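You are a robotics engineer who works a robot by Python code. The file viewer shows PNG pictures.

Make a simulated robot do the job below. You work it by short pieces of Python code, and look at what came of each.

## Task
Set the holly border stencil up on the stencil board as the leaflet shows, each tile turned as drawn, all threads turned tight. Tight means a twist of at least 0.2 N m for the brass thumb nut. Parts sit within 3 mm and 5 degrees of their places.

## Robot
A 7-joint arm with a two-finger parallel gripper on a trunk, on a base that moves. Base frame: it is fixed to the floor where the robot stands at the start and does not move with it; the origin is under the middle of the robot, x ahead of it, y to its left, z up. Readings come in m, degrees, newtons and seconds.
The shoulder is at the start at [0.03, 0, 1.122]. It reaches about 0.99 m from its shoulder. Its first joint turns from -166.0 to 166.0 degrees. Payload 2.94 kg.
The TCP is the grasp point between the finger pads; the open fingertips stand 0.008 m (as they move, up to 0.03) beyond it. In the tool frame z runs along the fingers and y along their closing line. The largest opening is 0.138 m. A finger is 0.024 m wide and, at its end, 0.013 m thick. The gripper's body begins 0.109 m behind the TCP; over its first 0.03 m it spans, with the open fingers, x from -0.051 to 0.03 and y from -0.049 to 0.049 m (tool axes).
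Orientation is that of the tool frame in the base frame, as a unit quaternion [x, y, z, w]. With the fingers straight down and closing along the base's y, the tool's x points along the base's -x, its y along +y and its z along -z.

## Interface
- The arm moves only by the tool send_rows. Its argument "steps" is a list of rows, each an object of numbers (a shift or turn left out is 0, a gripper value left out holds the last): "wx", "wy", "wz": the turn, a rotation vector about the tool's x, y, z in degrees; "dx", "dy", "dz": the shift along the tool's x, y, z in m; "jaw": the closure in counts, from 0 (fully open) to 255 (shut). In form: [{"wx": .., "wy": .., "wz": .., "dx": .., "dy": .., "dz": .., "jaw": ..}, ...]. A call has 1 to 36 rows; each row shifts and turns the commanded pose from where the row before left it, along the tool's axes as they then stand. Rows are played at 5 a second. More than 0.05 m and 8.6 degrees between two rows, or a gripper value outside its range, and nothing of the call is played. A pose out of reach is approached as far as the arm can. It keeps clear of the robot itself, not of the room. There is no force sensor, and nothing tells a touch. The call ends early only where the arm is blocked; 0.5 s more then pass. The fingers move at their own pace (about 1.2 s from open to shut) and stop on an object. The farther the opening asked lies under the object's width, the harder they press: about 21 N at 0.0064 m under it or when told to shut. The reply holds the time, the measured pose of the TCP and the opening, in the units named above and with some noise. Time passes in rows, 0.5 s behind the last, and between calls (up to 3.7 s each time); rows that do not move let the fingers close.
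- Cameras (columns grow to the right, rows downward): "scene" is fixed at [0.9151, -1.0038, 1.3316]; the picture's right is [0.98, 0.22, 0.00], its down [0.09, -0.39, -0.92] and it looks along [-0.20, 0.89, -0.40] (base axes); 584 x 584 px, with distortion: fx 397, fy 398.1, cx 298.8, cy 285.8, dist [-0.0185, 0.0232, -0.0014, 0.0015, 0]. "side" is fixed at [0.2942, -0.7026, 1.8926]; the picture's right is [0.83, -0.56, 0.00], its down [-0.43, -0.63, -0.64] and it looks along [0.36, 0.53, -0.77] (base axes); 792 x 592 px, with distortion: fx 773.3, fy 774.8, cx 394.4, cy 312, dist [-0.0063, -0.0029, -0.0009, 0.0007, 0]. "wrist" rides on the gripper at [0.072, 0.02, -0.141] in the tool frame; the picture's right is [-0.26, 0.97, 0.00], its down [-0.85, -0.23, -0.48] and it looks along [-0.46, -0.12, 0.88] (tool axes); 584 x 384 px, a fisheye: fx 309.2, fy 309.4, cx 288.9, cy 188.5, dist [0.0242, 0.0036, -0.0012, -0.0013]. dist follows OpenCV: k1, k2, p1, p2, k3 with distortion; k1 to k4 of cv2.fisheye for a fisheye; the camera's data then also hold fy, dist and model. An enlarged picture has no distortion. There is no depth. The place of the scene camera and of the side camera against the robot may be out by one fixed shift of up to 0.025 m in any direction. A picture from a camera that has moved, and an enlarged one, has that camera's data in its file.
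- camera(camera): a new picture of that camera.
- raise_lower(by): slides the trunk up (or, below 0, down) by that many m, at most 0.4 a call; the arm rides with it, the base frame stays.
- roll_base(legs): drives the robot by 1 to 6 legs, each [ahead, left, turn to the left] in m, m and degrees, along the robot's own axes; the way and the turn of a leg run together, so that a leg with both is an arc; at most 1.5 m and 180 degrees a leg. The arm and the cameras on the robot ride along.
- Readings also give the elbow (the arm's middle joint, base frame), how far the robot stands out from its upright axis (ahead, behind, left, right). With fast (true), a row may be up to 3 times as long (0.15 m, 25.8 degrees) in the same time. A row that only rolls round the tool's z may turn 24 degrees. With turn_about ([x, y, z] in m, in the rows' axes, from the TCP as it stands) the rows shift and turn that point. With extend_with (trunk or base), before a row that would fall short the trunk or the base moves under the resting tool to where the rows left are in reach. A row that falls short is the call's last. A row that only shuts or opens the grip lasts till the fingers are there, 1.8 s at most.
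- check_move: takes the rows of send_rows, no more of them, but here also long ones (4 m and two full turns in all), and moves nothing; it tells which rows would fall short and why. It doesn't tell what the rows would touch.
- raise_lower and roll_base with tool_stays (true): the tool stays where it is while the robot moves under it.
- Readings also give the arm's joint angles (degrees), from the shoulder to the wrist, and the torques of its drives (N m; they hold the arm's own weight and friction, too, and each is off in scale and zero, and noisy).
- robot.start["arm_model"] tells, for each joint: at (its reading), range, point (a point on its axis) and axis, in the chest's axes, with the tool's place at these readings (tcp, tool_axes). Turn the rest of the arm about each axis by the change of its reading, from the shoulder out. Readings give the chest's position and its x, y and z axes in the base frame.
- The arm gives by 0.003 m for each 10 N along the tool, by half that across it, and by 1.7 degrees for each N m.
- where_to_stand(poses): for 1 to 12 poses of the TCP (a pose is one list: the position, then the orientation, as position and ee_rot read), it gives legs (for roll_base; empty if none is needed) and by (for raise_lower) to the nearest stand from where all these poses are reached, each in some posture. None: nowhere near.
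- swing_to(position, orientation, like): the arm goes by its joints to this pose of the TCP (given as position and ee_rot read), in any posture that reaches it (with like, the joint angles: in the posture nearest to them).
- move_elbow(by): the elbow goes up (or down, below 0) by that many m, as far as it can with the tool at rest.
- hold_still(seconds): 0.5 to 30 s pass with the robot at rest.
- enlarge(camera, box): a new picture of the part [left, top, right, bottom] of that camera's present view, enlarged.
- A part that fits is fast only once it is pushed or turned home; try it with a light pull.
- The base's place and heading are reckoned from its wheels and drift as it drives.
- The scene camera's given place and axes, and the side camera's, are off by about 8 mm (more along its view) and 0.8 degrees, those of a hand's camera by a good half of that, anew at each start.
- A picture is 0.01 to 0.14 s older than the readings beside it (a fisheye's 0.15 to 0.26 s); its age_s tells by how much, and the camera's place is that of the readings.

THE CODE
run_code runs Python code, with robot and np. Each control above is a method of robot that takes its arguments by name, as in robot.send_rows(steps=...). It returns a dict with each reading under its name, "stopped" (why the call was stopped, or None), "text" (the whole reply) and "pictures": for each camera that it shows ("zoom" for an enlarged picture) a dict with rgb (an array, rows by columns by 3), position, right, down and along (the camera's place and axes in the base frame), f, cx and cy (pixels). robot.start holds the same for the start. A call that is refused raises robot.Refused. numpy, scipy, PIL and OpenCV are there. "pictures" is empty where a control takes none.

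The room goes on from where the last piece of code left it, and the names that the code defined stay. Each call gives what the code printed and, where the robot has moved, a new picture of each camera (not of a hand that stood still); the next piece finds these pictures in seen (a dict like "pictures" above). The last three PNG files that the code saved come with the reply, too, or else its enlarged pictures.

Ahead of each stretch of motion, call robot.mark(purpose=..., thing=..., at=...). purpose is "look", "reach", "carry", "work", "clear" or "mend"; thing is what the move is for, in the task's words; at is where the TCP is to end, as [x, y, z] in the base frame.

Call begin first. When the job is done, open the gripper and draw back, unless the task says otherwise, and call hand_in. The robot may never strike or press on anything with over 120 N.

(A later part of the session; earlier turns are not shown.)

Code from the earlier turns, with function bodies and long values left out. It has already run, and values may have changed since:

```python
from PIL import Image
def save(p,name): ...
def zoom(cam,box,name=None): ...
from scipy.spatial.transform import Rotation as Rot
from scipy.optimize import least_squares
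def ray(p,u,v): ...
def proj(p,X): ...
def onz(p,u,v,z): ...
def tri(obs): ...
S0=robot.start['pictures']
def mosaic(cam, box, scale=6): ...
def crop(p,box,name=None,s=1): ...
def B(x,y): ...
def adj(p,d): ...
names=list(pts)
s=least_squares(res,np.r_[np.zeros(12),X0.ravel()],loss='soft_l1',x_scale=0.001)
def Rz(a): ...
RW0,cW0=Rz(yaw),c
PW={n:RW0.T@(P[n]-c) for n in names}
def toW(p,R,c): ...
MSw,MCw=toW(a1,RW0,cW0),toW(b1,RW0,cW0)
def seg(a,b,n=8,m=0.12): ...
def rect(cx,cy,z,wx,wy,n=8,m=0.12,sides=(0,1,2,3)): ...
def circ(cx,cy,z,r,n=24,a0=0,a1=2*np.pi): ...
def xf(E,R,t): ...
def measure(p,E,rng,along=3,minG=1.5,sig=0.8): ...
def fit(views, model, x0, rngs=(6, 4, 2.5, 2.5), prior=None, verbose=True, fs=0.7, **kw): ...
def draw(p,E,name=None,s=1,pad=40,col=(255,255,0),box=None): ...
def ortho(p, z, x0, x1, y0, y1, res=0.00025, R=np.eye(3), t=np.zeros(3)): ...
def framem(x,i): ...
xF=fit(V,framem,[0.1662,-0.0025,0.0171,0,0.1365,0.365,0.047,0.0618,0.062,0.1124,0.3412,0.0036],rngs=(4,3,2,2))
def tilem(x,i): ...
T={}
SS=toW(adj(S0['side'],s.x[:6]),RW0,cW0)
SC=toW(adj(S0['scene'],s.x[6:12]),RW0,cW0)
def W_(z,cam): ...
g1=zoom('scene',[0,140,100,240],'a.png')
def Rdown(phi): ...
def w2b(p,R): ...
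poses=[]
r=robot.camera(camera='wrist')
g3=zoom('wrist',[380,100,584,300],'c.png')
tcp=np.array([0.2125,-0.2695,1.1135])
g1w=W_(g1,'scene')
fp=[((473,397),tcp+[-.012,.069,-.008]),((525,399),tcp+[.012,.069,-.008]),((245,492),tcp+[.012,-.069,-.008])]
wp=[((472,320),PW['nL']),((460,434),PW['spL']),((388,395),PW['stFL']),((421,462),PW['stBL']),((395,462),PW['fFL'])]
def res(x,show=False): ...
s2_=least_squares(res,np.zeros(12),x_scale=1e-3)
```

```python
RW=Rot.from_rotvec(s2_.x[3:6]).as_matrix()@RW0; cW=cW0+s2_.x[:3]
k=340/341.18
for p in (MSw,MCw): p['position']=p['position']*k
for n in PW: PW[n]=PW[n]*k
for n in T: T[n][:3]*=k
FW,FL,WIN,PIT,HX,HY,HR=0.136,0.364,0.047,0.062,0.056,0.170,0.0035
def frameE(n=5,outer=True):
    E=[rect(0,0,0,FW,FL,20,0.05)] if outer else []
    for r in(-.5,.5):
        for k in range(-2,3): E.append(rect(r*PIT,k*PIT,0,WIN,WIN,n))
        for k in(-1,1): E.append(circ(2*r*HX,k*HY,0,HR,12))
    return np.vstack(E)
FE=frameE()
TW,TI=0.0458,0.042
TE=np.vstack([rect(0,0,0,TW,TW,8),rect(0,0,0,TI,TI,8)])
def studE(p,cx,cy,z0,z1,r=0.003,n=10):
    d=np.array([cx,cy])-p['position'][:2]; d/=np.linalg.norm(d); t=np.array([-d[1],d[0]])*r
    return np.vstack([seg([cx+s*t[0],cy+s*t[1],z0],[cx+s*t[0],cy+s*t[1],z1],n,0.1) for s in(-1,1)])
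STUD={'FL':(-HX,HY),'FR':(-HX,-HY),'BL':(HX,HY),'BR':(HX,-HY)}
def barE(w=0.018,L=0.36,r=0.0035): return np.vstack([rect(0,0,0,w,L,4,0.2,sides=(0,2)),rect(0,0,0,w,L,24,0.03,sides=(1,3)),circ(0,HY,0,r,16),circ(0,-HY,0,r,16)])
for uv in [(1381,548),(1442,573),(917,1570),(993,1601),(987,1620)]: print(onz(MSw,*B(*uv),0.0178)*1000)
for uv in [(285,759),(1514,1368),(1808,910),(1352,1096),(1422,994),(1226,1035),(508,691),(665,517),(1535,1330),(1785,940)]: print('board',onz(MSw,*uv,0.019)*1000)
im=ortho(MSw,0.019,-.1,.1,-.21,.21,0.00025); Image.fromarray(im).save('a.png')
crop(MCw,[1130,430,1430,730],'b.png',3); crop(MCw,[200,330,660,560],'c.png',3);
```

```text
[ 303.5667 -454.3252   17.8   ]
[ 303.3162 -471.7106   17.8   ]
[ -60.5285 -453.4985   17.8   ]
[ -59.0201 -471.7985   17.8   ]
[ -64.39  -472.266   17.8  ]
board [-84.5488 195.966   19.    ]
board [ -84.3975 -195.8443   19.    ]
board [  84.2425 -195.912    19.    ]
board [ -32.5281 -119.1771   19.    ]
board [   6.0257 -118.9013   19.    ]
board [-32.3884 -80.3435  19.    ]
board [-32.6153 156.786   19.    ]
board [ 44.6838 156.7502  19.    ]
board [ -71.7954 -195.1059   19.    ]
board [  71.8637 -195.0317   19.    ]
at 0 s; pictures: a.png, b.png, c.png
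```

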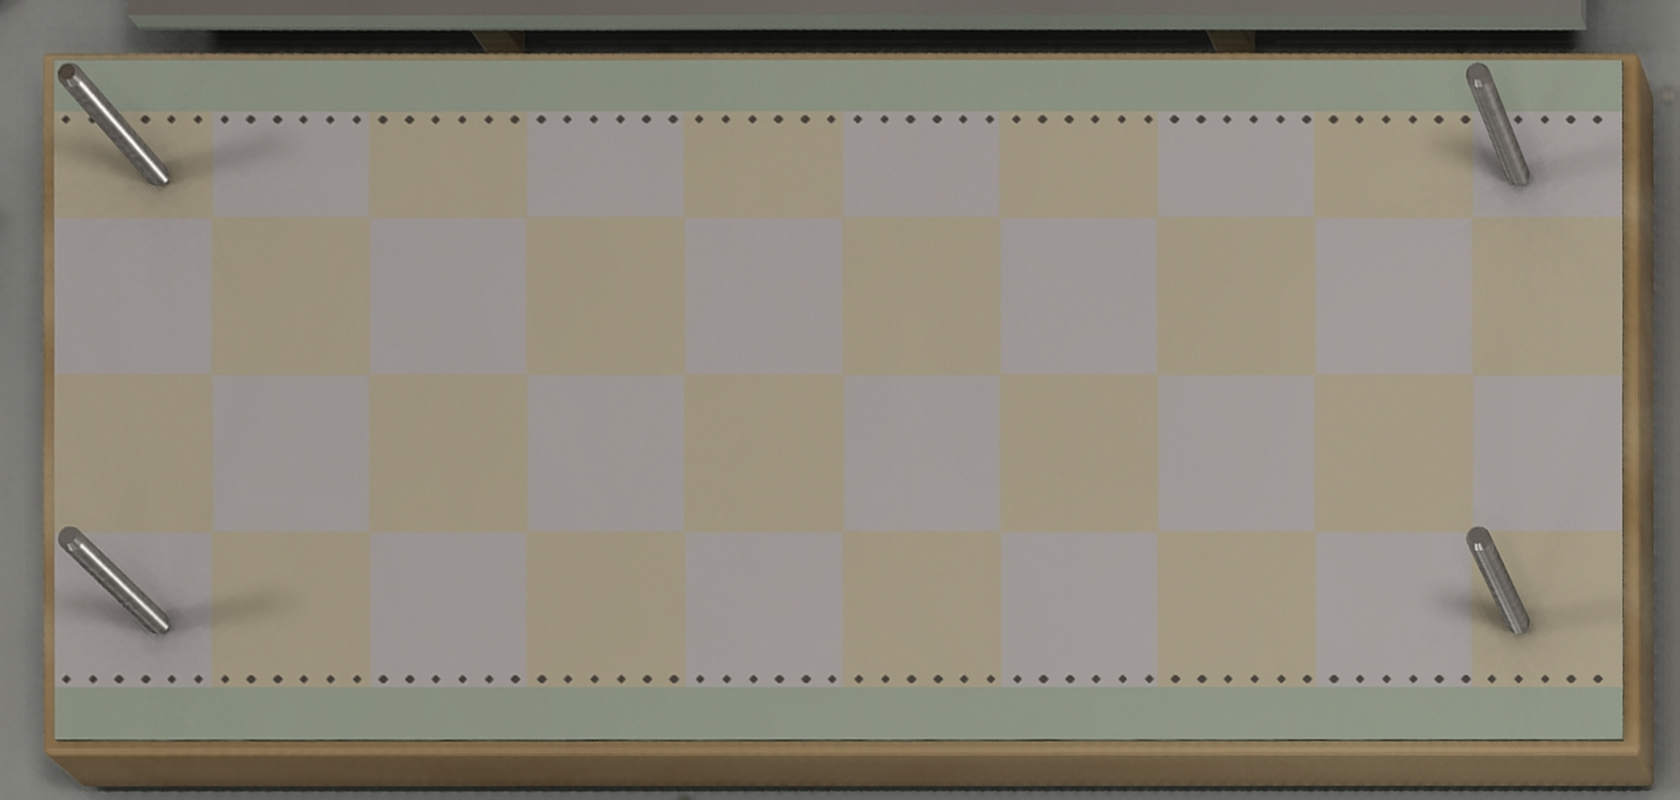

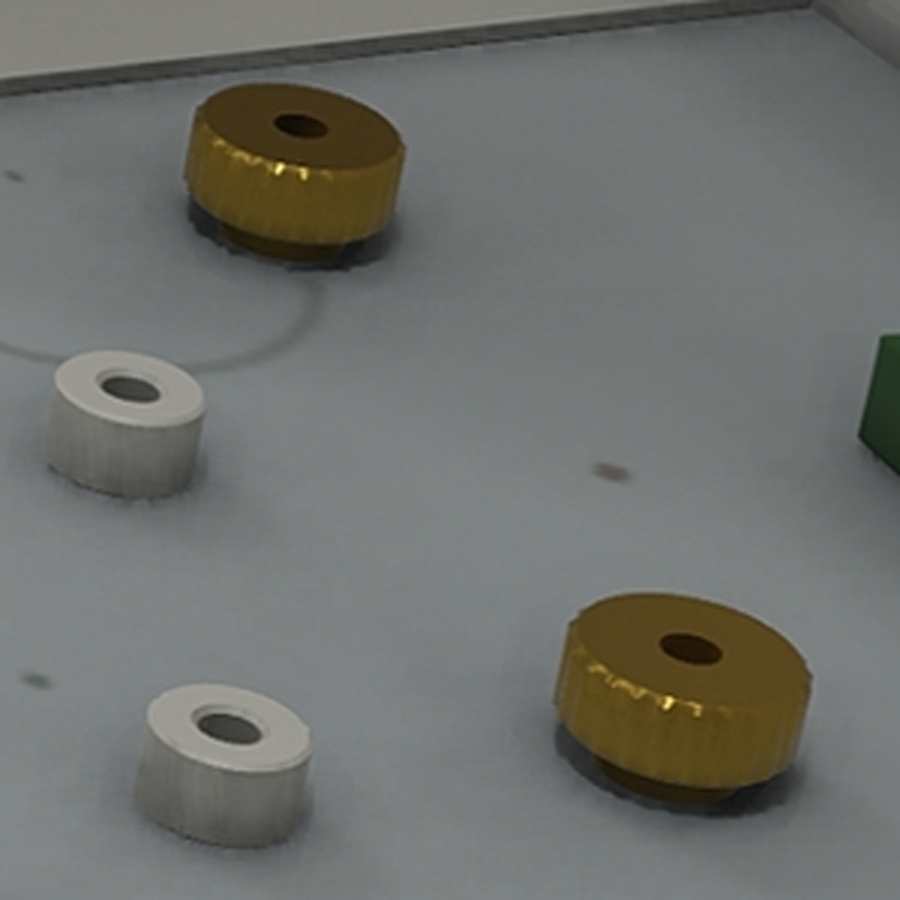

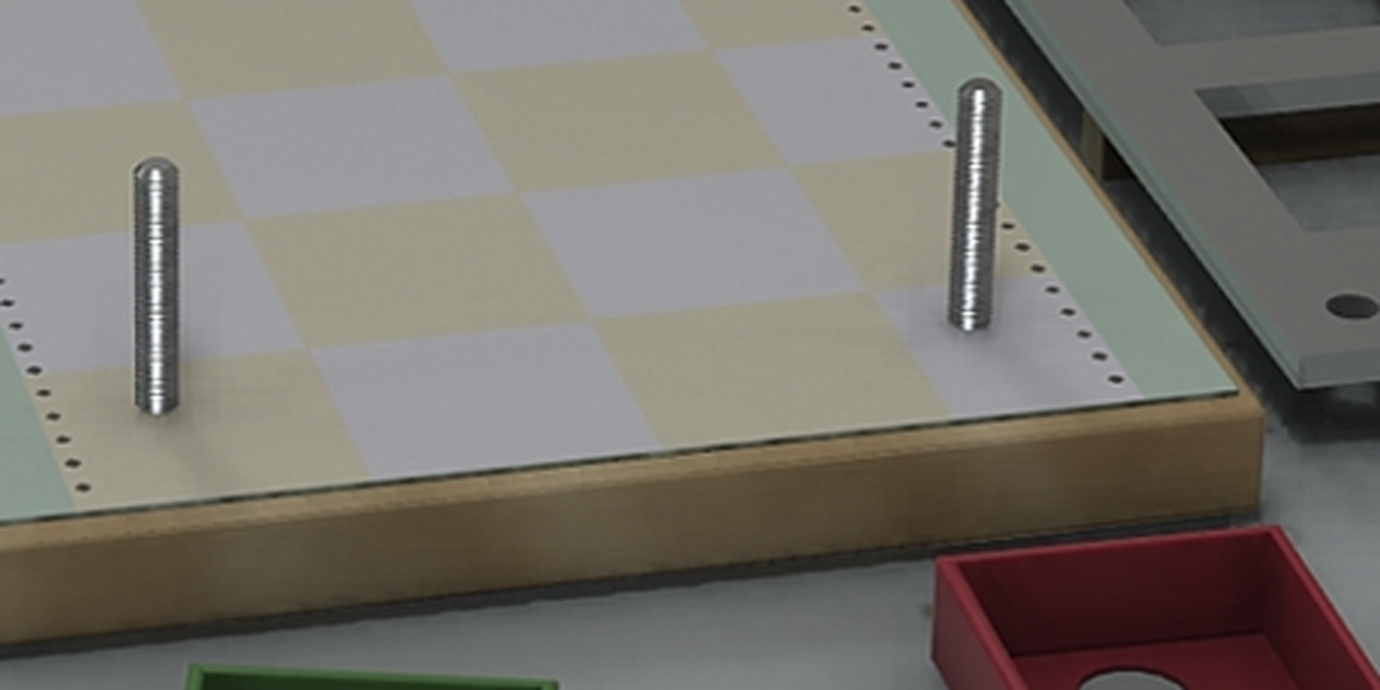

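```python
def boardE(z,pw,pl,st,cx0,cpx,cy0,cpy,n=1):
    E=[rect(0,0,z,pw,pl,16*n,0.04)]
    for sx in(-1,1): E.append(seg([sx*st,-.19,z],[sx*st,.19,z],24*n,0.01))
    for j in range(3):
        for k in range(10): E.append(seg([cx0-j*cpx,cy0-(k-1)*cpy,z],[cx0-j*cpx,cy0-k*cpy,z],2*n,0.25))
    for k in range(9):
        for j in range(2): E.append(seg([cx0-j*cpx,cy0-k*cpy,z],[cx0-(j+1)*cpx,cy0-k*cpy,z],3*n,0.25))
        E.append(seg([cx0-2*cpx,cy0-k*cpy,z],[-0.066,cy0-k*cpy,z],2*n,0.25))
    return np.vstack(E)
tn=list(T); spn=['sp1','sp2','sp3','spL']; nn=['nB','nR','nL']
def unpack(x):
    o={};i=0
    for k,n in [('cS',6),('cC',6),('fr',4),('bd',8),('til',30),('tz',3),('bar',6),('bd2',4),('sp',8),('spd',3),('nu',6),('nud',2),('sr',1)]:
        o[k]=x[i:i+n]; i+=n
    return o
def allE(o,p):
    E=[xf(FE,Rz(o['fr'][3]),o['fr'][:3]),boardE(*o['bd'])]
    te=np.vstack([rect(0,0,0,o['tz'][1],o['tz'][1],8),rect(0,0,0,o['tz'][2],o['tz'][2],8)])
    for t in o['til'].reshape(-1,3): E.append(xf(te,Rz(t[2]),[t[0],t[1],o['tz'][0]]))
    for t in o['bar'].reshape(-1,3): E.append(xf(barE(*o['bd2'][1:]),Rz(t[2]),[t[0],t[1],o['bd2'][0]]))
    for t in o['sp'].reshape(-1,2): E+= [circ(*t,o['spd'][0],o['spd'][1],16),studE(p,*t,0.001,0.010,o['spd'][2],4)]
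    for t in o['nu'].reshape(-1,2): E.append(circ(*t,o['nud'][0],o['nud'][1],16))
    for c in STUD.values(): E.append(studE(p,*c,0.022,0.052,o['sr'][0],14))
    return np.vstack(E)
b1=(PW['b1F']+PW['b1B'])/2;b2=(PW['b2F']+PW['b2B'])/2
x0=np.r_[np.zeros(12),xF[:3]*k,0,0.019,0.170,0.392,0.072,0.0457,0.0393,0.157,0.0394,np.ravel([T[n][[0,1,3]] for n in tn]),0.0158,TW,TI,b1[:2],np.pi/2+.0015,b2[:2],np.pi/2+.001,0.0178,0.018,0.364,0.0035,np.ravel([PW[n][:2] for n in spn]),0.0107,0.0034,0.009,np.ravel([PW[n][:2] for n in nn]),0.0161,0.003,0.003]
x=x0.copy()
def cams(o): return [adj(MSw,o['cS']),adj(MCw,o['cC'])]
tspots=[n for n in names if n[0]=='t']
for rng in(3.5,2.5,2,2):
    o=unpack(x); ms=[measure(p,allE(o,p),rng) for p in cams(o)]
    def f(x):
        o=unpack(x)
        r=[((proj(p,allE(o,p)[:,:3])-q)*n).sum(1)[ok] for p,(q,n,ok) in zip(cams(o),ms)]
        r.append((x-x0)/0.01); r.append([(o['tz'][0]-0.0158)/2e-5])
        return np.concatenate(r)
    sj=least_squares(f,x,loss='cauchy',f_scale=0.6,x_scale=1e-3,max_nfev=15); x=sj.x; print(np.median(np.abs(sj.fun)))
MAP=unpack(x)
for k_,v in MAP.items(): print(k_,(v*1000).round(2))
```

```text
0.1857506948881378
0.17897384417336562
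0.18072470648116642
0.18157457714895392
cS [-1.06  1.52  1.35 -1.62  0.11 -1.03]
cC [-0.86 -1.14  1.07 -0.57  0.47 -0.74]
fr [165.59  -3.18  16.9    0.24]
bd [ 18.88 169.83 391.94  72.    45.52  39.33 156.55  39.38]
til [  56.33 -248.74  -24.63  166.46 -248.58  379.9    96.2  -338.73  -65.75  162.13 -405.17  -26.68   11.7  -333.96 -101.2    37.58 -415.6    56.44  -69.28
 -356.17  -16.01  -49.65 -260.   -299.79  383.45 -341.15  -81.83   49.06  263.4  -599.54]
tz [15.8  45.78 42.02]
bar [ 122.07 -464.01 1570.96  122.05 -506.   1571.03]
bd2 [ 17.73  17.83 363.61   3.69]
sp [ 269.18 -301.04  238.32 -372.64  194.3  -336.9   117.53  230.82]
spd [10.43  3.37  8.92]
nu [ 322.7  -252.26  294.5  -376.05  -46.67  268.51]
nud [15.88  3.26]
sr [2.94]
at 0 s; pictures: none, as the robot has not moved
```

```python
MSw,MCw=cams(MAP)
FIX={'side':{k:MSw[k] for k in('position','right','down','along')},'scene':{k:MCw[k] for k in('position','right','down','along')}}
def W_(z,cam):
    q=dict(z); q.update(FIX[cam]); q['cam']=cam; return q
SS=W_(S0['side'],'side'); SC=W_(S0['scene'],'scene')
BE=boardE(*MAP['bd'])
TIL={n:np.r_[t[:2],0.0158,t[2]] for n,t in zip(tn,MAP['til'].reshape(-1,3))}
SP=dict(zip(spn,MAP['sp'].reshape(-1,2))); NU=dict(zip(nn,MAP['nu'].reshape(-1,2))); BAR=MAP['bar'].reshape(-1,3)
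def H(R,t):
    M=np.eye(4); M[:3,:3]=R; M[:3,3]=t; return M
inv=np.linalg.inv
BW=H(RW,cW)   # W -> base
def rd(r): return H(Rot.from_quat(r['ee_rot']).as_matrix(),r['position'])
def arc(d,th):
    if abs(th)<1e-6: return d
    V=np.array([[np.sin(th),-(1-np.cos(th))],[1-np.cos(th),np.sin(th)]])/th
    return np.linalg.solve(V,d)
tg=(BW@[-0.413,-0.2,0,1])[:2]; th=np.arctan2(RW[1,0],RW[0,0])
v=arc(tg,th); print(tg,np.degrees(th),v)
endtcp=np.r_[tg,0]+Rz(th)@np.array([0.2125,-0.2685,1.1135])
robot.mark(purpose='reach',thing='stencil frame',at=[float(a) for a in endtcp])
r=robot.roll_base(legs=[[float(v[0]),float(v[1]),float(np.degrees(th))]]); print(r['text'])
LAST=r
```

```text
[ 0.4118 -0.3556] 25.370578775207992 [ 0.3264 -0.4409]
time: 4.4
position: [0.7262, -0.5036, 1.1138]
ee_rot: [-0.23, 0.973, 0.0, -0.001]
finger_gap: 0.1378
joint angles: [35.1, -8.0, -18.9, 119.3, -2.8, 68.3, -52.7]
joint torques: [0.51, -6.85, 0.22, -8.77, -0.02, -0.18, 0.0]
elbow: [0.4226, -0.352, 1.4806]
trunk travel left (down, up): [-0.343, 0.111]
robot x, y, heading: [0.4171, -0.3556, 26.7]
stands out: [0.283, 0.283, 0.283, 0.361]
chest position: [0.4178, -0.3583, 1.1233]
chest axes: [[0.8945, 0.447, 0.0002], [-0.447, 0.8945, -0.0001], [-0.0003, 0.0, 1.0]]
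at 4 s; pictures: scene, wrist, side
```

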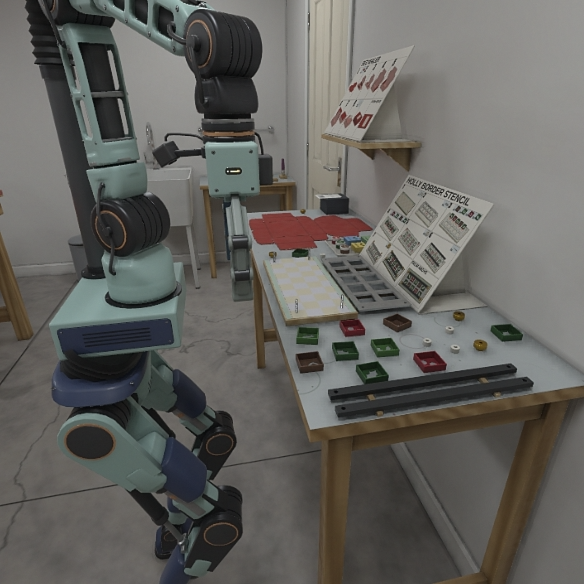

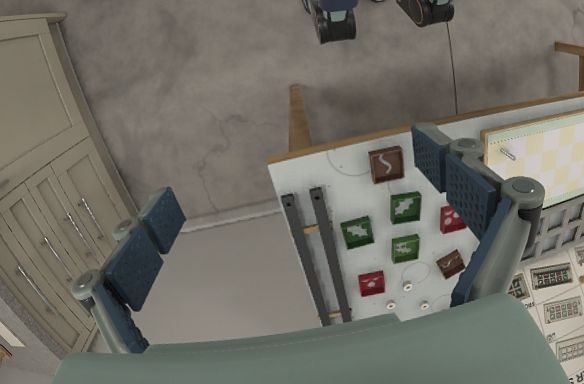

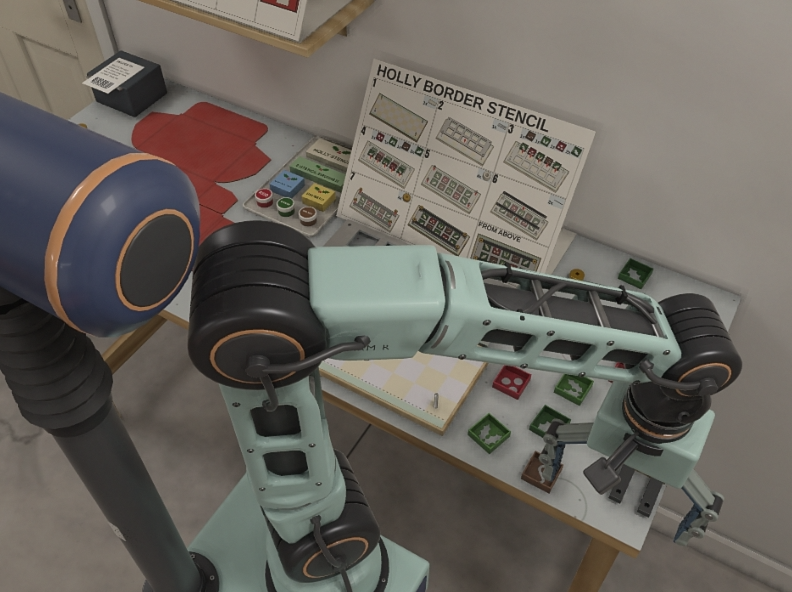

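```python
def camT(p):
    M=np.array([p['right'],p['down'],p['along']]).T; U,_,Vt=np.linalg.svd(M); return H(U@Vt,p['position'])
def setT(p,T_):
    q=dict(p); q['position']=T_[:3,3]; q['right'],q['down'],q['along']=T_[:3,:3].T; return q
def dT(d): return H(Rot.from_rotvec(d[3:6]).as_matrix(),d[:3])
def bump(T_,d):  # shift and turn about own origin, in world axes
    return H(Rot.from_rotvec(d[3:6]).as_matrix()@T_[:3,:3],T_[:3,3]+d[:3])
def xT(E,T_): return xf(E,T_[:3,:3],T_[:3,3])
TC0=inv(rd(robot.start))@camT(S0['wrist']); print(TC0)
TC0b=inv(rd(LAST))@camT(seen['wrist']); print(TC0b)
def tileT(n): return H(Rz(TIL[n][3]),TIL[n][:3])
BARE=barE(*MAP['bd2'][1:])
def barT(i): return H(Rz(BAR[i][2]),[*BAR[i][:2],MAP['bd2'][0]])
Tc=inv(BW)@camT(seen['wrist'])
E=np.vstack([xT(TE,tileT(n)) for n in tn]+[xT(BARE,barT(i)) for i in(0,1)]+[BE])
w1=zoom('wrist',[270,135,470,335]); 
draw(setT(w1,Tc),E,'a.png',s=2,box=[0,0,584,584])
g1=W_(zoom('scene',[190,205,290,305],'b.png'),'scene')
g2=W_(zoom('side',[520,380,740,560],'c.png'),'side')
print(inv(BW)@rd(LAST))
```

```text
[[-0.2588 -0.849  -0.4606  0.073 ]
 [ 0.9659 -0.2279 -0.1226  0.021 ]
 [-0.0009 -0.4766  0.8791 -0.1426]
 [ 0.      0.      0.      1.    ]]
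[[-0.2632 -0.8481 -0.4599  0.0714]
 [ 0.9647 -0.2313 -0.1256  0.0195]
 [ 0.0001 -0.4767  0.8791 -0.1414]
 [ 0.      0.      0.      1.    ]]
[[-0.9998 -0.0214 -0.0026 -0.1922]
 [-0.0214  0.9998  0.0007 -0.4685]
 [ 0.0026  0.0008 -1.      0.255 ]
 [ 0.      0.      0.      1.    ]]
at 4 s; pictures: a.png, b.png, c.png
```

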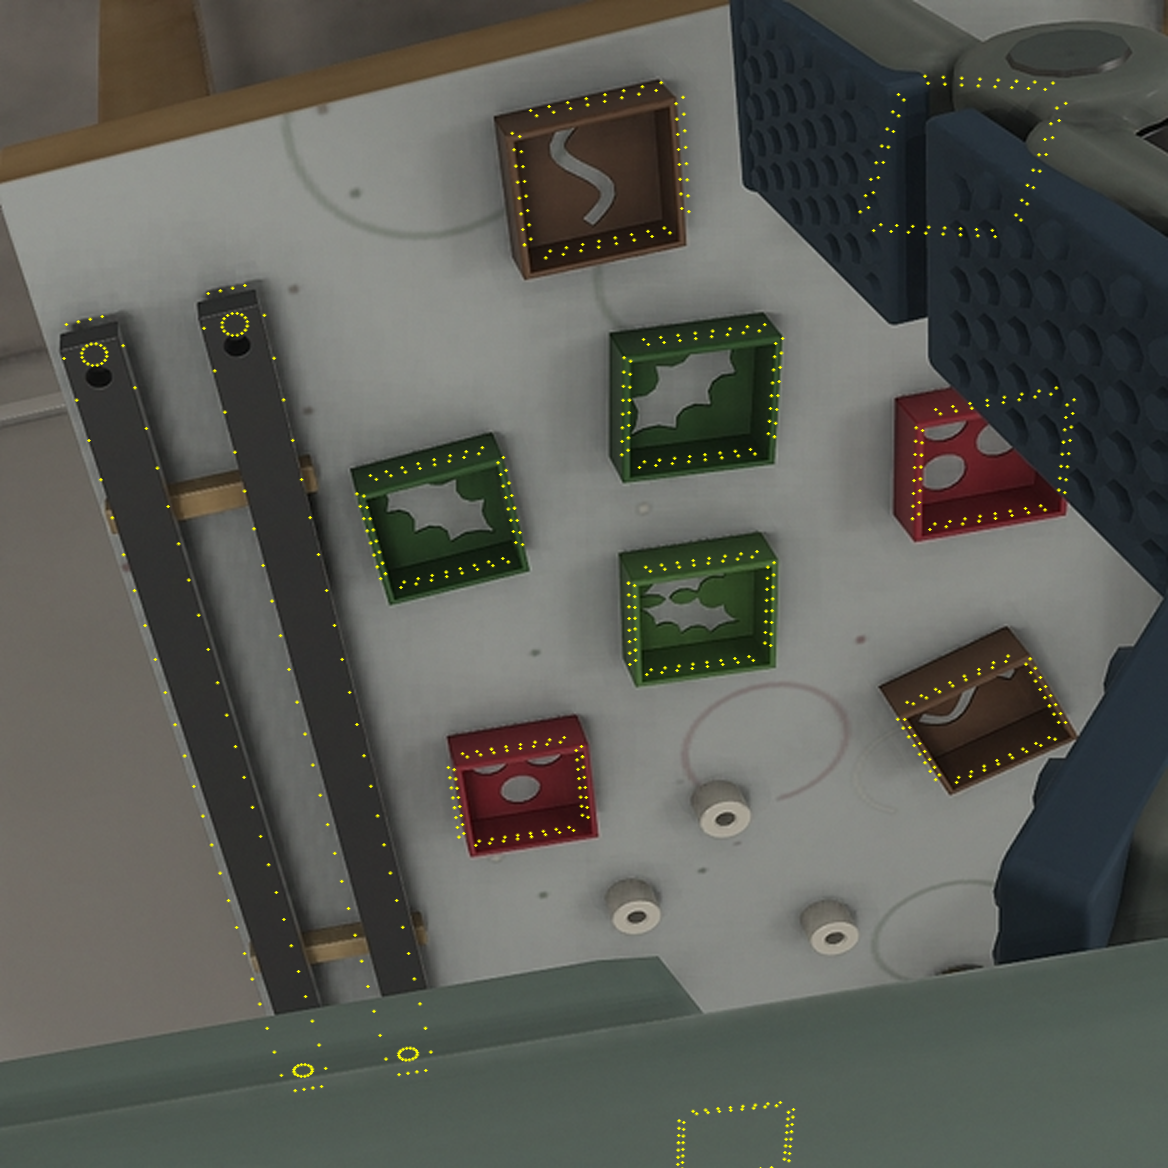

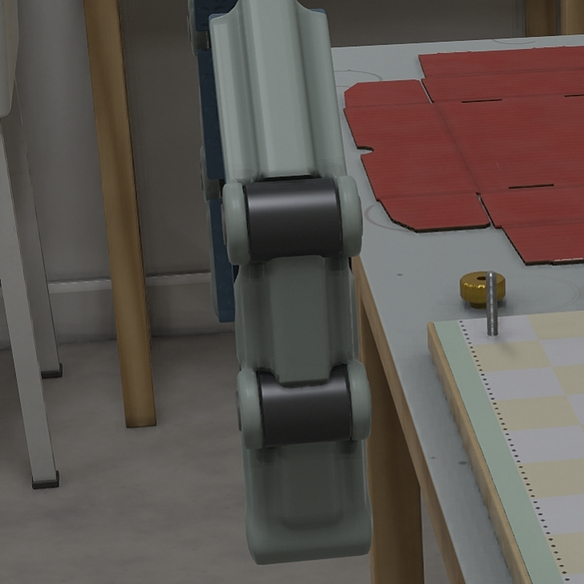

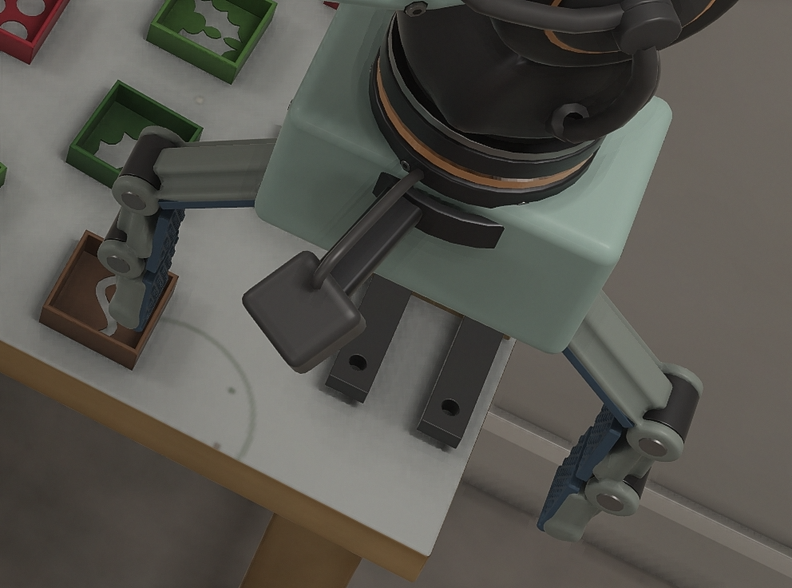

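```python
def visible(p,E,m=4):
    c=(E[:,:3]-p['position'])@p['along']; uv=proj(p,E[:,:3]); h,w=p['rgb'].shape[:2]
    return (c>0.01)&(uv[:,0]>m)&(uv[:,0]<w-m)&(uv[:,1]>m)&(uv[:,1]<h-m)
def localize(zs,E,T0,rngs=(12,8,5,3,2,2),prior=(.01,.01,.01,.03,.03,.03),verbose=True):
    Es=[E[visible(setT(z,T0),E)] for z in zs]; x=np.zeros(6)
    for rng in rngs:
        ms=[measure(setT(z,bump(T0,x)),e,rng,sig=max(0.8,rng/8)) for z,e in zip(zs,Es)]
        def f(x):
            T_=bump(T0,x)
            return np.concatenate([((proj(setT(z,T_),e[:,:3])-q)*n).sum(1)[ok] for z,e,(q,n,ok) in zip(zs,Es,ms)]+[x/np.array(prior)])
        s=least_squares(f,x,loss='cauchy',f_scale=max(0.6,rng/4),x_scale=1e-3); x=s.x
    if verbose: print(' loc n',len(s.fun),'med',np.median(np.abs(s.fun)).round(2),'d',(x[:3]*1000).round(2),np.degrees(x[3:]).round(2),'sd',(0.4*np.sqrt(np.diag(np.linalg.inv(s.jac.T@s.jac)))*1000).round(2))
    return bump(T0,x)
def pnp(z,obs,T0):
    def f(x): return np.r_[np.ravel([proj(setT(z,bump(T0,x)),X)[0]-uv for uv,X in obs]),x[:3]/.01,x[3:]/.01]
    s=least_squares(f,np.zeros(6),x_scale=1e-3); print(s.x,np.abs(s.fun).max()); return bump(T0,s.x)
obs=[((237/2,346/2),PW['b1F']),((99/2,377/2),PW['b2F']),((725/2,818/2),PW['sp3']),((637/2,916/2),PW['sp2']),((835/2,938/2),PW['sp1']),((355/2,192/2),PW['t6']),((860/2,639/2),PW['t1'])]
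T1=pnp(w1,obs,Tc)
w2=zoom('wrist',[470,90,584,204])
E=np.vstack([xT(TE,tileT(n)) for n in('vine2','leaf1','leaf2','dbl1','red2','vine1')]+[xT(BARE,barT(i)) for i in(0,1)]+[BE])
T1=localize([w1,w2],E,T1,rngs=(3,2,2,1.5))
Rn=np.array([[-0.2588,0.9659,0],[-0.849,-0.2275,-0.477],[-0.4607,-0.1235,0.8789]]).T
U,_,Vt=np.linalg.svd(Rn); TCN=H(U@Vt,[0.072,0.02,-0.141])
print('tool by nominal hand-eye\n',T1@inv(TCN))
Tt=T1@inv(TCN)
tipE=np.vstack([seg([-.012,s*.069,.008],[.012,s*.069,.008],6,0) for s in(-1,1)]+[seg([x,s*.069,.008],[x,s*.069,-.02],6,0) for s in(-1,1) for x in(-.012,.012)])
draw(g2,xT(tipE,Tt),'a.png',s=2,box=[0,0,792,588]); draw(g1,xT(tipE,Tt),'b.png',box=[0,0,584,584])
draw(setT(seen['wrist'],TCN),tipE,'c.png',s=3,box=[80,80,560,300]);
```

```text
[-0.0066  0.0047  0.0001 -0.0003  0.0002 -0.0151] 1.5119469555944387
 loc n 637 med 0.19 d [-0.34  1.38  1.77] [-0.24  0.09 -0.06] sd [0.14 0.11 0.15 0.2  0.37 0.14]
tool by nominal hand-eye
 [[-1.     -0.0007 -0.0047 -0.1992]
 [-0.0007  1.     -0.0037 -0.4651]
 [ 0.0047 -0.0037 -1.      0.2571]
 [ 0.      0.      0.      1.    ]]
at 4 s; pictures: a.png, b.png, c.png
```

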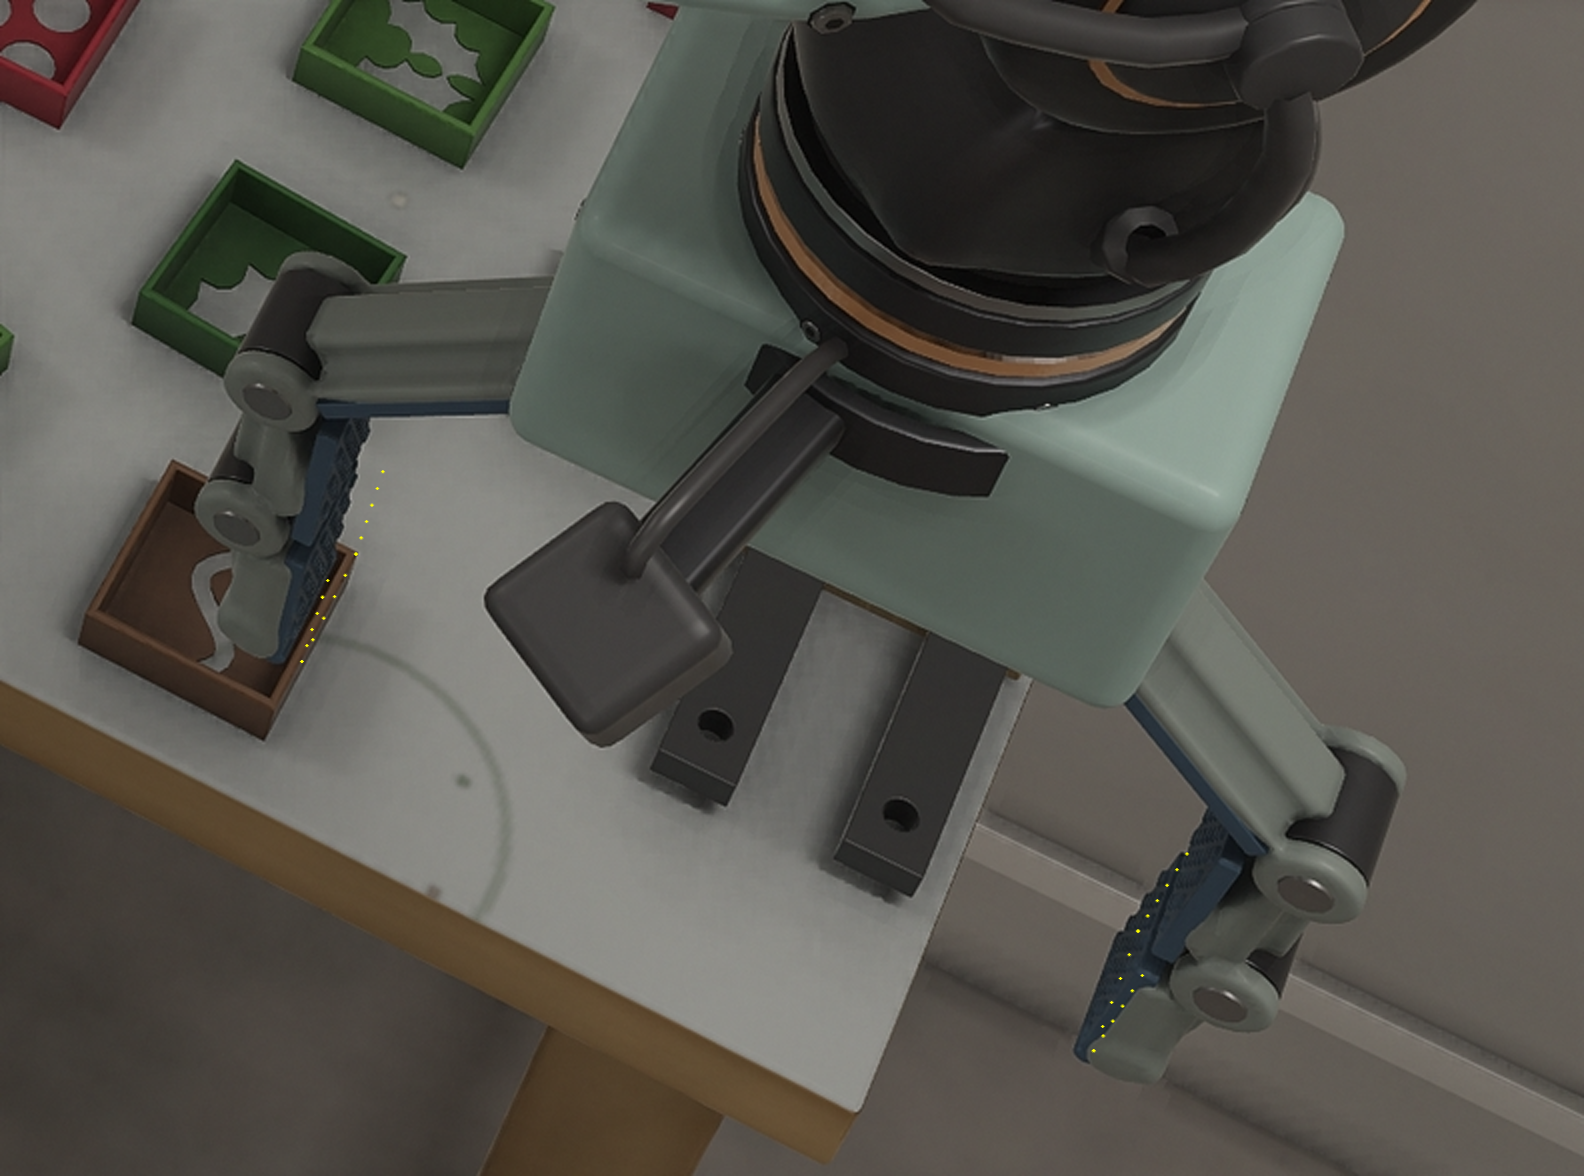

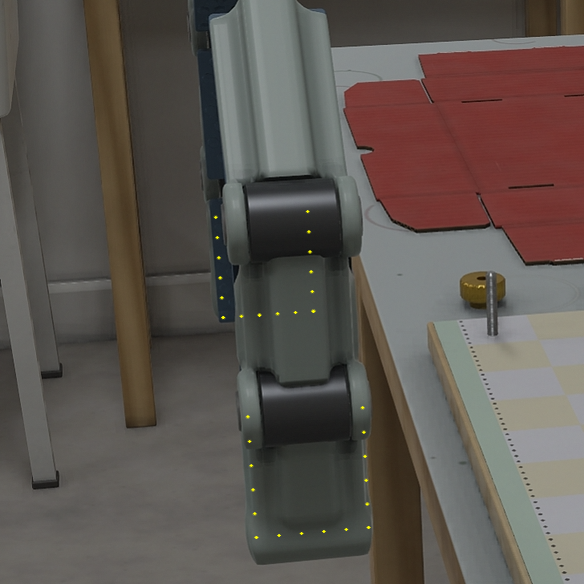

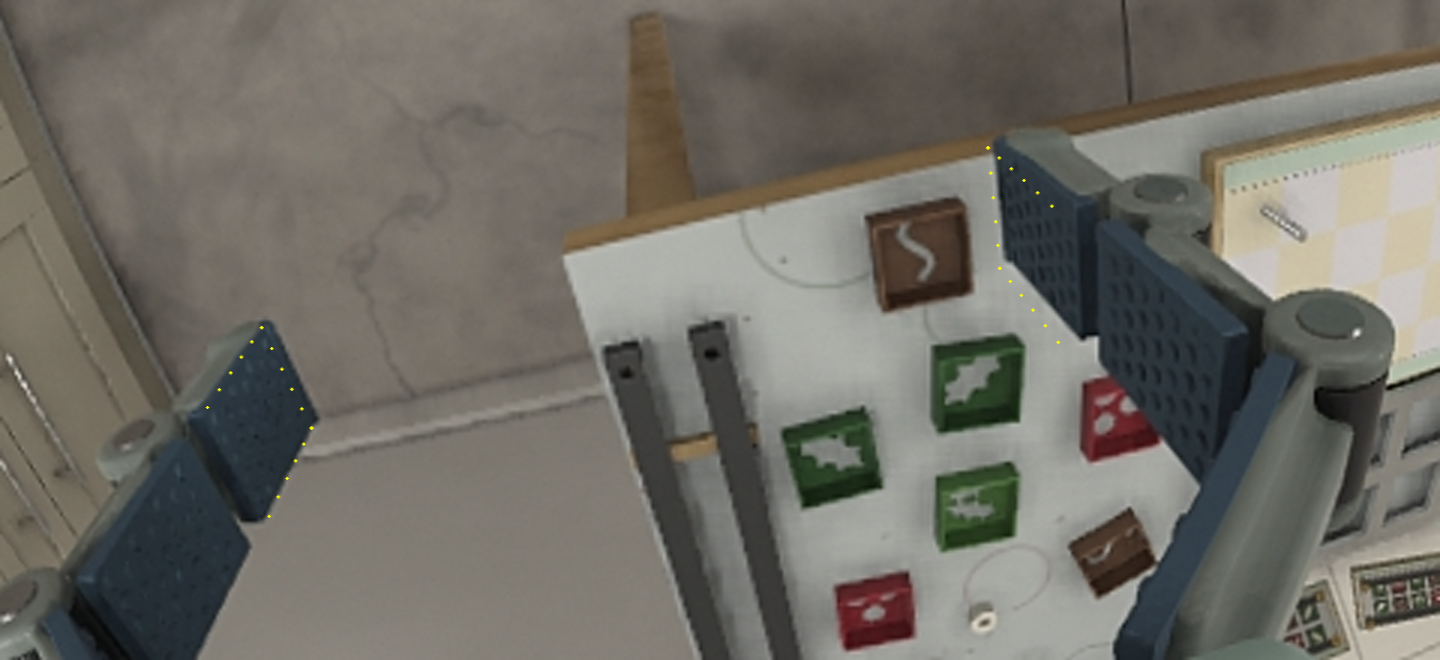

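```python
LOG=[]   # (reported camera pose in base, fitted camera pose in W, weight, stand index)
STAND=0; BWS={0:BW.copy()}; TC=TCN.copy()
def calib(verbose=True,recent=None):
    global TC,BW
    ks=sorted(BWS)
    def f(x):
        Tc_=TCN@dT(x[:6]); r=[x[:3]/.003,x[3:6]/.006]
        for j,k in enumerate(ks):
            d=x[6+6*j:12+6*j]; Bk=bump(BWS[k],d); r+=[d[:3]/.03,[d[5]/.05],Bk[:2,2]/.001]
            for A,M,w,st in LOG:
                if st!=k: continue
                D=inv(M@inv(Tc_))@inv(Bk)@A@inv(TCN)
                r+=[w*D[:3,3]/.0005,w*Rot.from_matrix(D[:3,:3]).as_rotvec()/.002]
        return np.concatenate(r)
    s=least_squares(f,np.zeros(6+6*len(ks)),x_scale=1e-3,loss='soft_l1'); x=s.x
    TC=TCN@dT(x[:6])
    for j,k in enumerate(ks): BWS[k]=bump(BWS[k],x[6+6*j:12+6*j])
    BW=BWS[STAND]
    if verbose: print('hand-eye',((TC-TCN)[:3,3]*1000).round(2),np.degrees(x[3:6]).round(2),'BW',BW[:3,3],np.degrees(Rot.from_matrix(BW[:3,:3]).as_euler('xyz')).round(2),'rms',np.sqrt(np.mean(s.fun**2)).round(2))
LOG.append((camT(w1),T1,0.7,0)); calib()
def toolB(p): return camT(p)@inv(TCN)
CMD=toolB(w1)
def P_(x,y,z,phi): return H(Rdown(phi),[x,y,z])
def show(T_,n=''):
    R=T_[:3,:3]; s=np.sign(R[2,2])
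    print(n,(T_[:3,3]*1000).round(2),'yaw %.2f'%np.degrees(np.arctan2(R[1,0],R[0,0])),'up-lean x,y deg',np.degrees(s*R[:2,2]).round(2))
def cur(): return inv(BW)@CMD
def sm(t): t=np.clip(t,0,1); return 0.5-0.5*np.cos(np.pi*t)
def trap(t,a=0.3):
    t=np.clip(t,0,1); v=1/(1-a)
    return np.where(t<a,v*t*t/(2*a),np.where(t>1-a,1-v*(1-t)**2/(2*a),v*(t-a/2)))
def path(T0,segs,turn=None):
    # segs: (target pose, rows or None, overlap with the one before[, spin about the vertical in deg]); blended by superposition
    items=[];t=0;prev=T0
    for sg in segs:
        T1_,n,ov=sg[:3]
        dp=T1_[:3,3]-prev[:3,3]
        dR=T1_[:3,:3]@prev[:3,:3].T
        spin=np.arctan2(dR[1,0]-dR[0,1],dR[0,0]+dR[1,1])
        if len(sg)>3: spin+=2*np.pi*np.round((np.radians(sg[3])-spin)/(2*np.pi))
        rest=Rot.from_matrix(prev[:3,:3].T@Rz(-spin)@T1_[:3,:3]).as_rotvec()
        if n is None:
            ang=np.degrees(np.hypot(spin,np.linalg.norm(rest))); L=np.linalg.norm(dp)
            n=int(max(3,np.ceil(L/0.042+1.5),np.ceil(ang/8.2+2),np.ceil(2+np.sqrt(L)*6)))
        t0=max(t-ov,0); items.append((t0,n,dp,spin,rest)); t=max(t,t0+n); prev=T1_
    N=int(np.ceil(t-1e-9)); out=[]
    for i in range(1,N+1):
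        p=T0[:3,3].copy(); R=T0[:3,:3].copy()
        for t0,n,dp,spin,rest in items:
            s=float(trap((i-t0)/n,min(0.45,2.0/n))); p=p+s*dp; R=Rz(s*spin)@R@Rot.from_rotvec(s*rest).as_matrix()
        out.append(H(R,p))
    return out
def torows(T0,Ts,jaw=None):
    rows=[];prev=T0
    for i,T_ in enumerate(Ts):
        D=inv(prev)@T_; w=np.degrees(Rot.from_matrix(D[:3,:3]).as_rotvec()); d=D[:3,3]
        rows.append(dict(dx=float(d[0]),dy=float(d[1]),dz=float(d[2]),wx=float(w[0]),wy=float(w[1]),wz=float(w[2]))); prev=T_
    for i,j in (jaw or {}).items(): rows[i]['jaw']=float(j)
    return rows
def rowmax(rows): return max(np.linalg.norm([r.get(k,0) for k in('dx','dy','dz')]) for r in rows),max(np.linalg.norm([r.get(k,0) for k in('wx','wy','wz')]) for r in rows)
def send(rows,**kw):
    global CMD,LAST
    r=robot.send_rows(steps=rows,**kw); LAST=r
    for q in rows:
        CMD=CMD@H(Rot.from_rotvec(np.radians([q.get(k,0) for k in('wx','wy','wz')])).as_matrix(),[q.get(k,0) for k in('dx','dy','dz')])
    e=(rd(r)[:3,3]-CMD[:3,3])*1000
    print('t',r['time'],'rows',len(rows),'stopped',r['stopped'],'gap',r['finger_gap'],'read-cmd mm',(BW[:3,:3].T@e).round(1),'q',r['joint angles'],'tq',r['joint torques'],'trunk',r['trunk travel left (down, up)'])
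    if r['stopped'] or np.linalg.norm(e)>6: print(r['text'])
    return r
def go(segs,jaw=None,check=False,**kw):
    T0=cur(); Ts=path(T0,segs); rows=torows(T0,Ts,jaw)
    m=rowmax(rows)
    if check: print(len(rows),m); print(robot.check_move(steps=rows)['text']); return Ts
    assert m[0]<0.05 and m[1]<8.6,m
    return send(rows,**kw)
def mark(purpose,thing,T_):
    p=T_[:3,3] if np.ndim(T_)==2 else np.array(T_)
    robot.mark(purpose=purpose,thing=thing,at=[round(float(a),4) for a in (BW@np.r_[p,1])[:3]])
def jw(g): return float(np.clip(255*(1-g/0.138),0,255))
def chk(Ts):
    T0=cur(); print(robot.check_move(steps=torows(T0,Ts))['text'])
show(cur(),'cur'); print(inv(BW)@[*LAST['chest position'],1])
fr=MAP['fr']
go([(P_(fr[0],fr[1],0.017+0.03+0.025,-90),None,0)],check=True)
chk([P_(0.323,-0.252,0.1,-90),P_(0.323,-0.252,0.035,-90)])
chk([P_(0.2945,-0.376,0.1,-90),P_(0.2945,-0.376,0.035,-90)])
chk([P_(0.1175,0.231,0.1,-90),P_(0.1175,0.231,0.035,-90)])
```

```text
hand-eye [-0.    0.02 -0.02] [ 0.06 -0.2  -0.08] BW [0.6998 0.0005 0.857 ] [ 0.   -0.   26.27] rms 0.19
cur [-198.96 -464.58  257.15] yaw -179.93 up-lean x,y deg [ 0.13 -0.02]
[-0.4116 -0.1969  0.2663  1.    ]
17 (np.float64(0.041099415758988726), np.float64(5.995533968902151))
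would fall short: row 2, 3 (row 2: the arm would meet the robot's body; short by 0.031 m and 5.0 degrees; another posture of the arm reaches the last pose; with extend_with the robot looks for a place from which the rows are in reach)
every row is in reach
every row is in reach
would fall short: row 1, 2 (row 1: the arm would meet the robot's body; short by 0.777 m and 89.0 degrees; another posture of the arm reaches the last pose; with extend_with the robot looks for a place from which the rows are in reach)
at 4 s; pictures: scene, wrist, side
```

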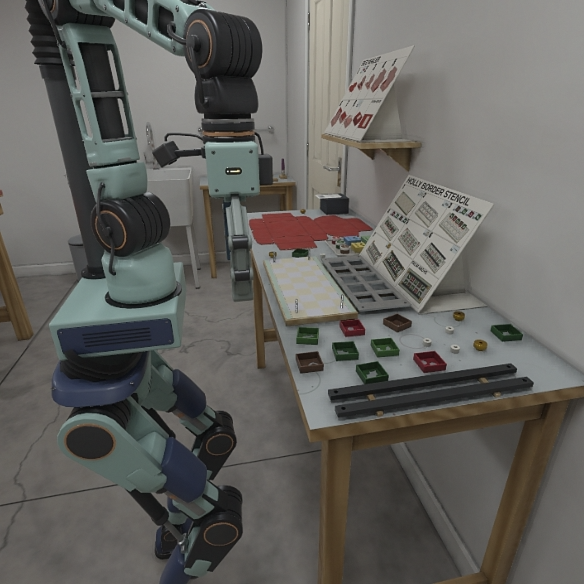

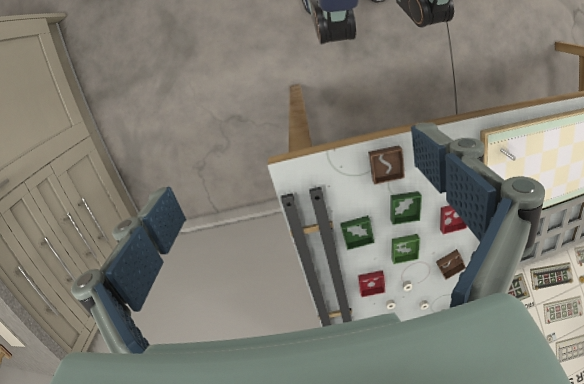

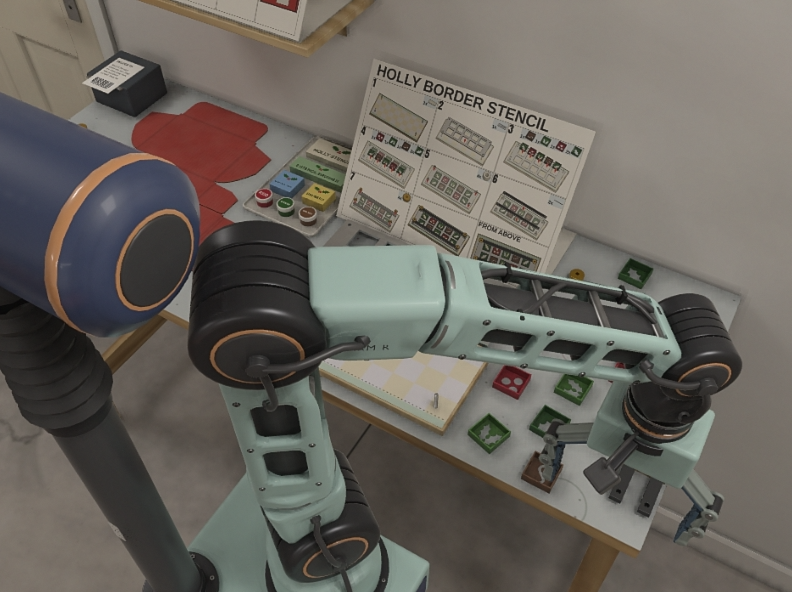

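```python
tgt=P_(fr[0],fr[1],0.017+0.03+0.025,-90)
def bez(T0,T1_,ctrl,n,spin=None):
    # smooth curve through control offsets, even speed, turn spread over the way
    Pn=np.array([T0[:3,3],*ctrl,T1_[:3,3]]); k=len(Pn)-1; from scipy.special import comb
    t=np.linspace(0,1,400)[:,None]; C=sum(comb(k,i)*t**i*(1-t)**(k-i)*Pn[i] for i in range(k+1))
    L=np.r_[0,np.cumsum(np.linalg.norm(np.diff(C,axis=0),axis=1))]
    Rs=path(T0,[(T1_,n,0) if spin is None else (T1_,n,0,spin)])
    s=trap(np.arange(1,n+1)/n,min(.45,2.5/n))*L[-1]
    return [H(Rs[i][:3,:3],[np.interp(s[i],L,C[:,j]) for j in range(3)]) for i in range(n)]
Ts=bez(cur(),tgt,[(-0.02,-0.42,0.22),(0.15,-0.1,0.16)],19)
rows=torows(cur(),Ts,{6:jw(0.036)}); print(rowmax(rows))
c_=robot.check_move(steps=rows)['text']; print(c_)
if c_.startswith('every'):
    mark('reach','stencil frame',tgt); r=send(rows)
```

```text
(np.float64(0.03878439779965146), np.float64(5.290177032553659))
every row is in reach
t 8.5 rows 19 stopped None gap 0.0361 read-cmd mm [-1.6  2.3  0.3] q [-9.9, 43.3, 15.0, 80.9, -12.5, 57.3, -62.2] tq [0.15, -20.71, 1.35, -8.48, -0.06, -0.08, 0.06] trunk [-0.343, 0.111]
at 9 s; pictures: scene, wrist, side
```

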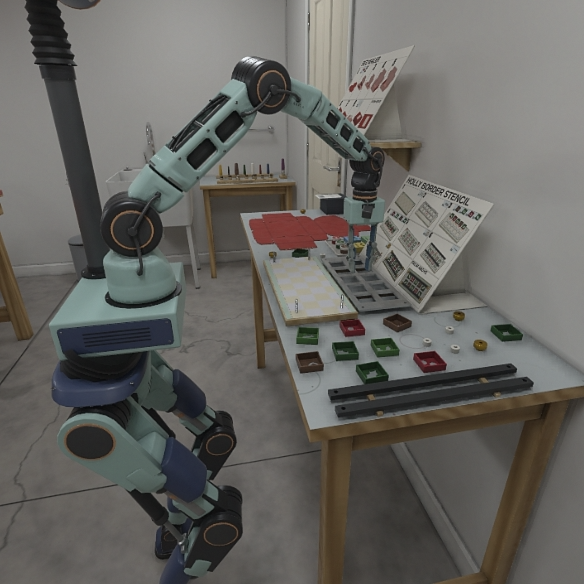

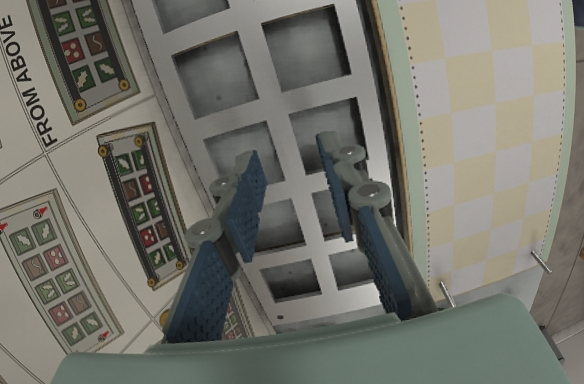

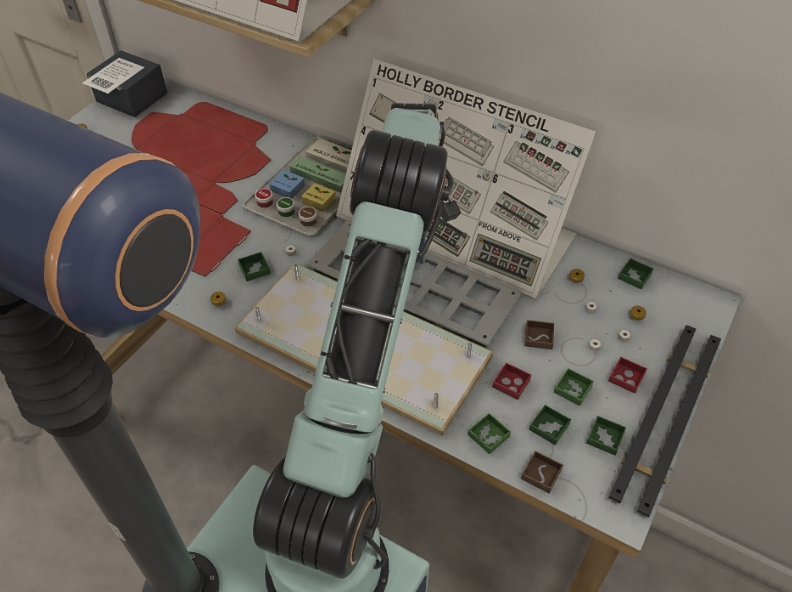

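```python
def hidden(o,X,lo,hi,T_=np.eye(4)):
    Ti=inv(T_); o_=(Ti@np.r_[o,1])[:3]; X_=X[:,:3]@Ti[:3,:3].T+Ti[:3,3]; d=X_-o_
    with np.errstate(divide='ignore',invalid='ignore'):
        t1=(np.array(lo)-o_)/d; t2=(np.array(hi)-o_)/d
    a=np.nanmax(np.minimum(t1,t2),1); b=np.nanmin(np.maximum(t1,t2),1)
    return (a<b)&(a<0.9995)&(b>0)
def gripmask(o,X,Tt,gap,tip=0.03):
    g=gap/2; m=hidden(o,X,[-.056,-.056,-.19],[.036,.056,-.104],Tt)
    for s in(-1,1):
        for lo,hi in [([-.0135,g-.0015,-.01],[.0135,g+.015,tip+.001]),([-.017,g-.0015,-.12],[.017,max(g,.02)+.024,0.004])]:
            if s<0: lo,hi=[lo[0],-hi[1],lo[2]],[hi[0],-lo[1],hi[2]]
            m|=hidden(o,X,lo,hi,Tt)
    return m
def wguess(z): return inv(BW)@camT(z)@inv(TCN)@TC
WZ=[zoom('wrist',b) for b in ([140,0,400,170],[160,150,420,320],[380,60,584,290])]
print([z['position'] for z in WZ],seen['wrist']['position'])
TF0=H(Rz(fr[3]),fr[:3])
T0=wguess(WZ[0]); E=np.vstack([xT(frameE(8),TF0),BE]); E=E[~gripmask(T0[:3,3],E,T0@inv(TC),0.036)]
T2=localize(WZ,E,T0,rngs=(16,10,6,3,2,2))
show(T2@inv(TC),'tool seen'); show(cur(),'cmd'); show(inv(BW)@toolB(WZ[0]),'reported')
draw(setT(WZ[0],T2),E,'a.png',s=2,box=[0,0,584,384])
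g1=W_(zoom('scene',[315,205,412,302],'b.png'),'scene')
w3=zoom('wrist',[200,110,400,241],'c.png')
```

```text
[array([ 0.8629, -0.0012,  1.0707]), array([ 0.8629, -0.0012,  1.0707]), array([ 0.8629, -0.0012,  1.0707])] [ 0.8629 -0.0012  1.0707]
 loc n 379 med 0.11 d [-2.06 -1.98  3.28] [-0.04  0.51 -0.86] sd [0.05 0.08 0.04 0.37 0.22 0.14]
tool seen [163.87  -4.71  75.5 ] yaw -90.82 up-lean x,y deg [0.26 0.28]
cmd [165.59  -3.18  72.  ] yaw -90.00 up-lean x,y deg [-0.  0.]
reported [166.1   -2.32  72.45] yaw -89.96 up-lean x,y deg [-0.25  0.24]
at 9 s; pictures: a.png, b.png, c.png
```

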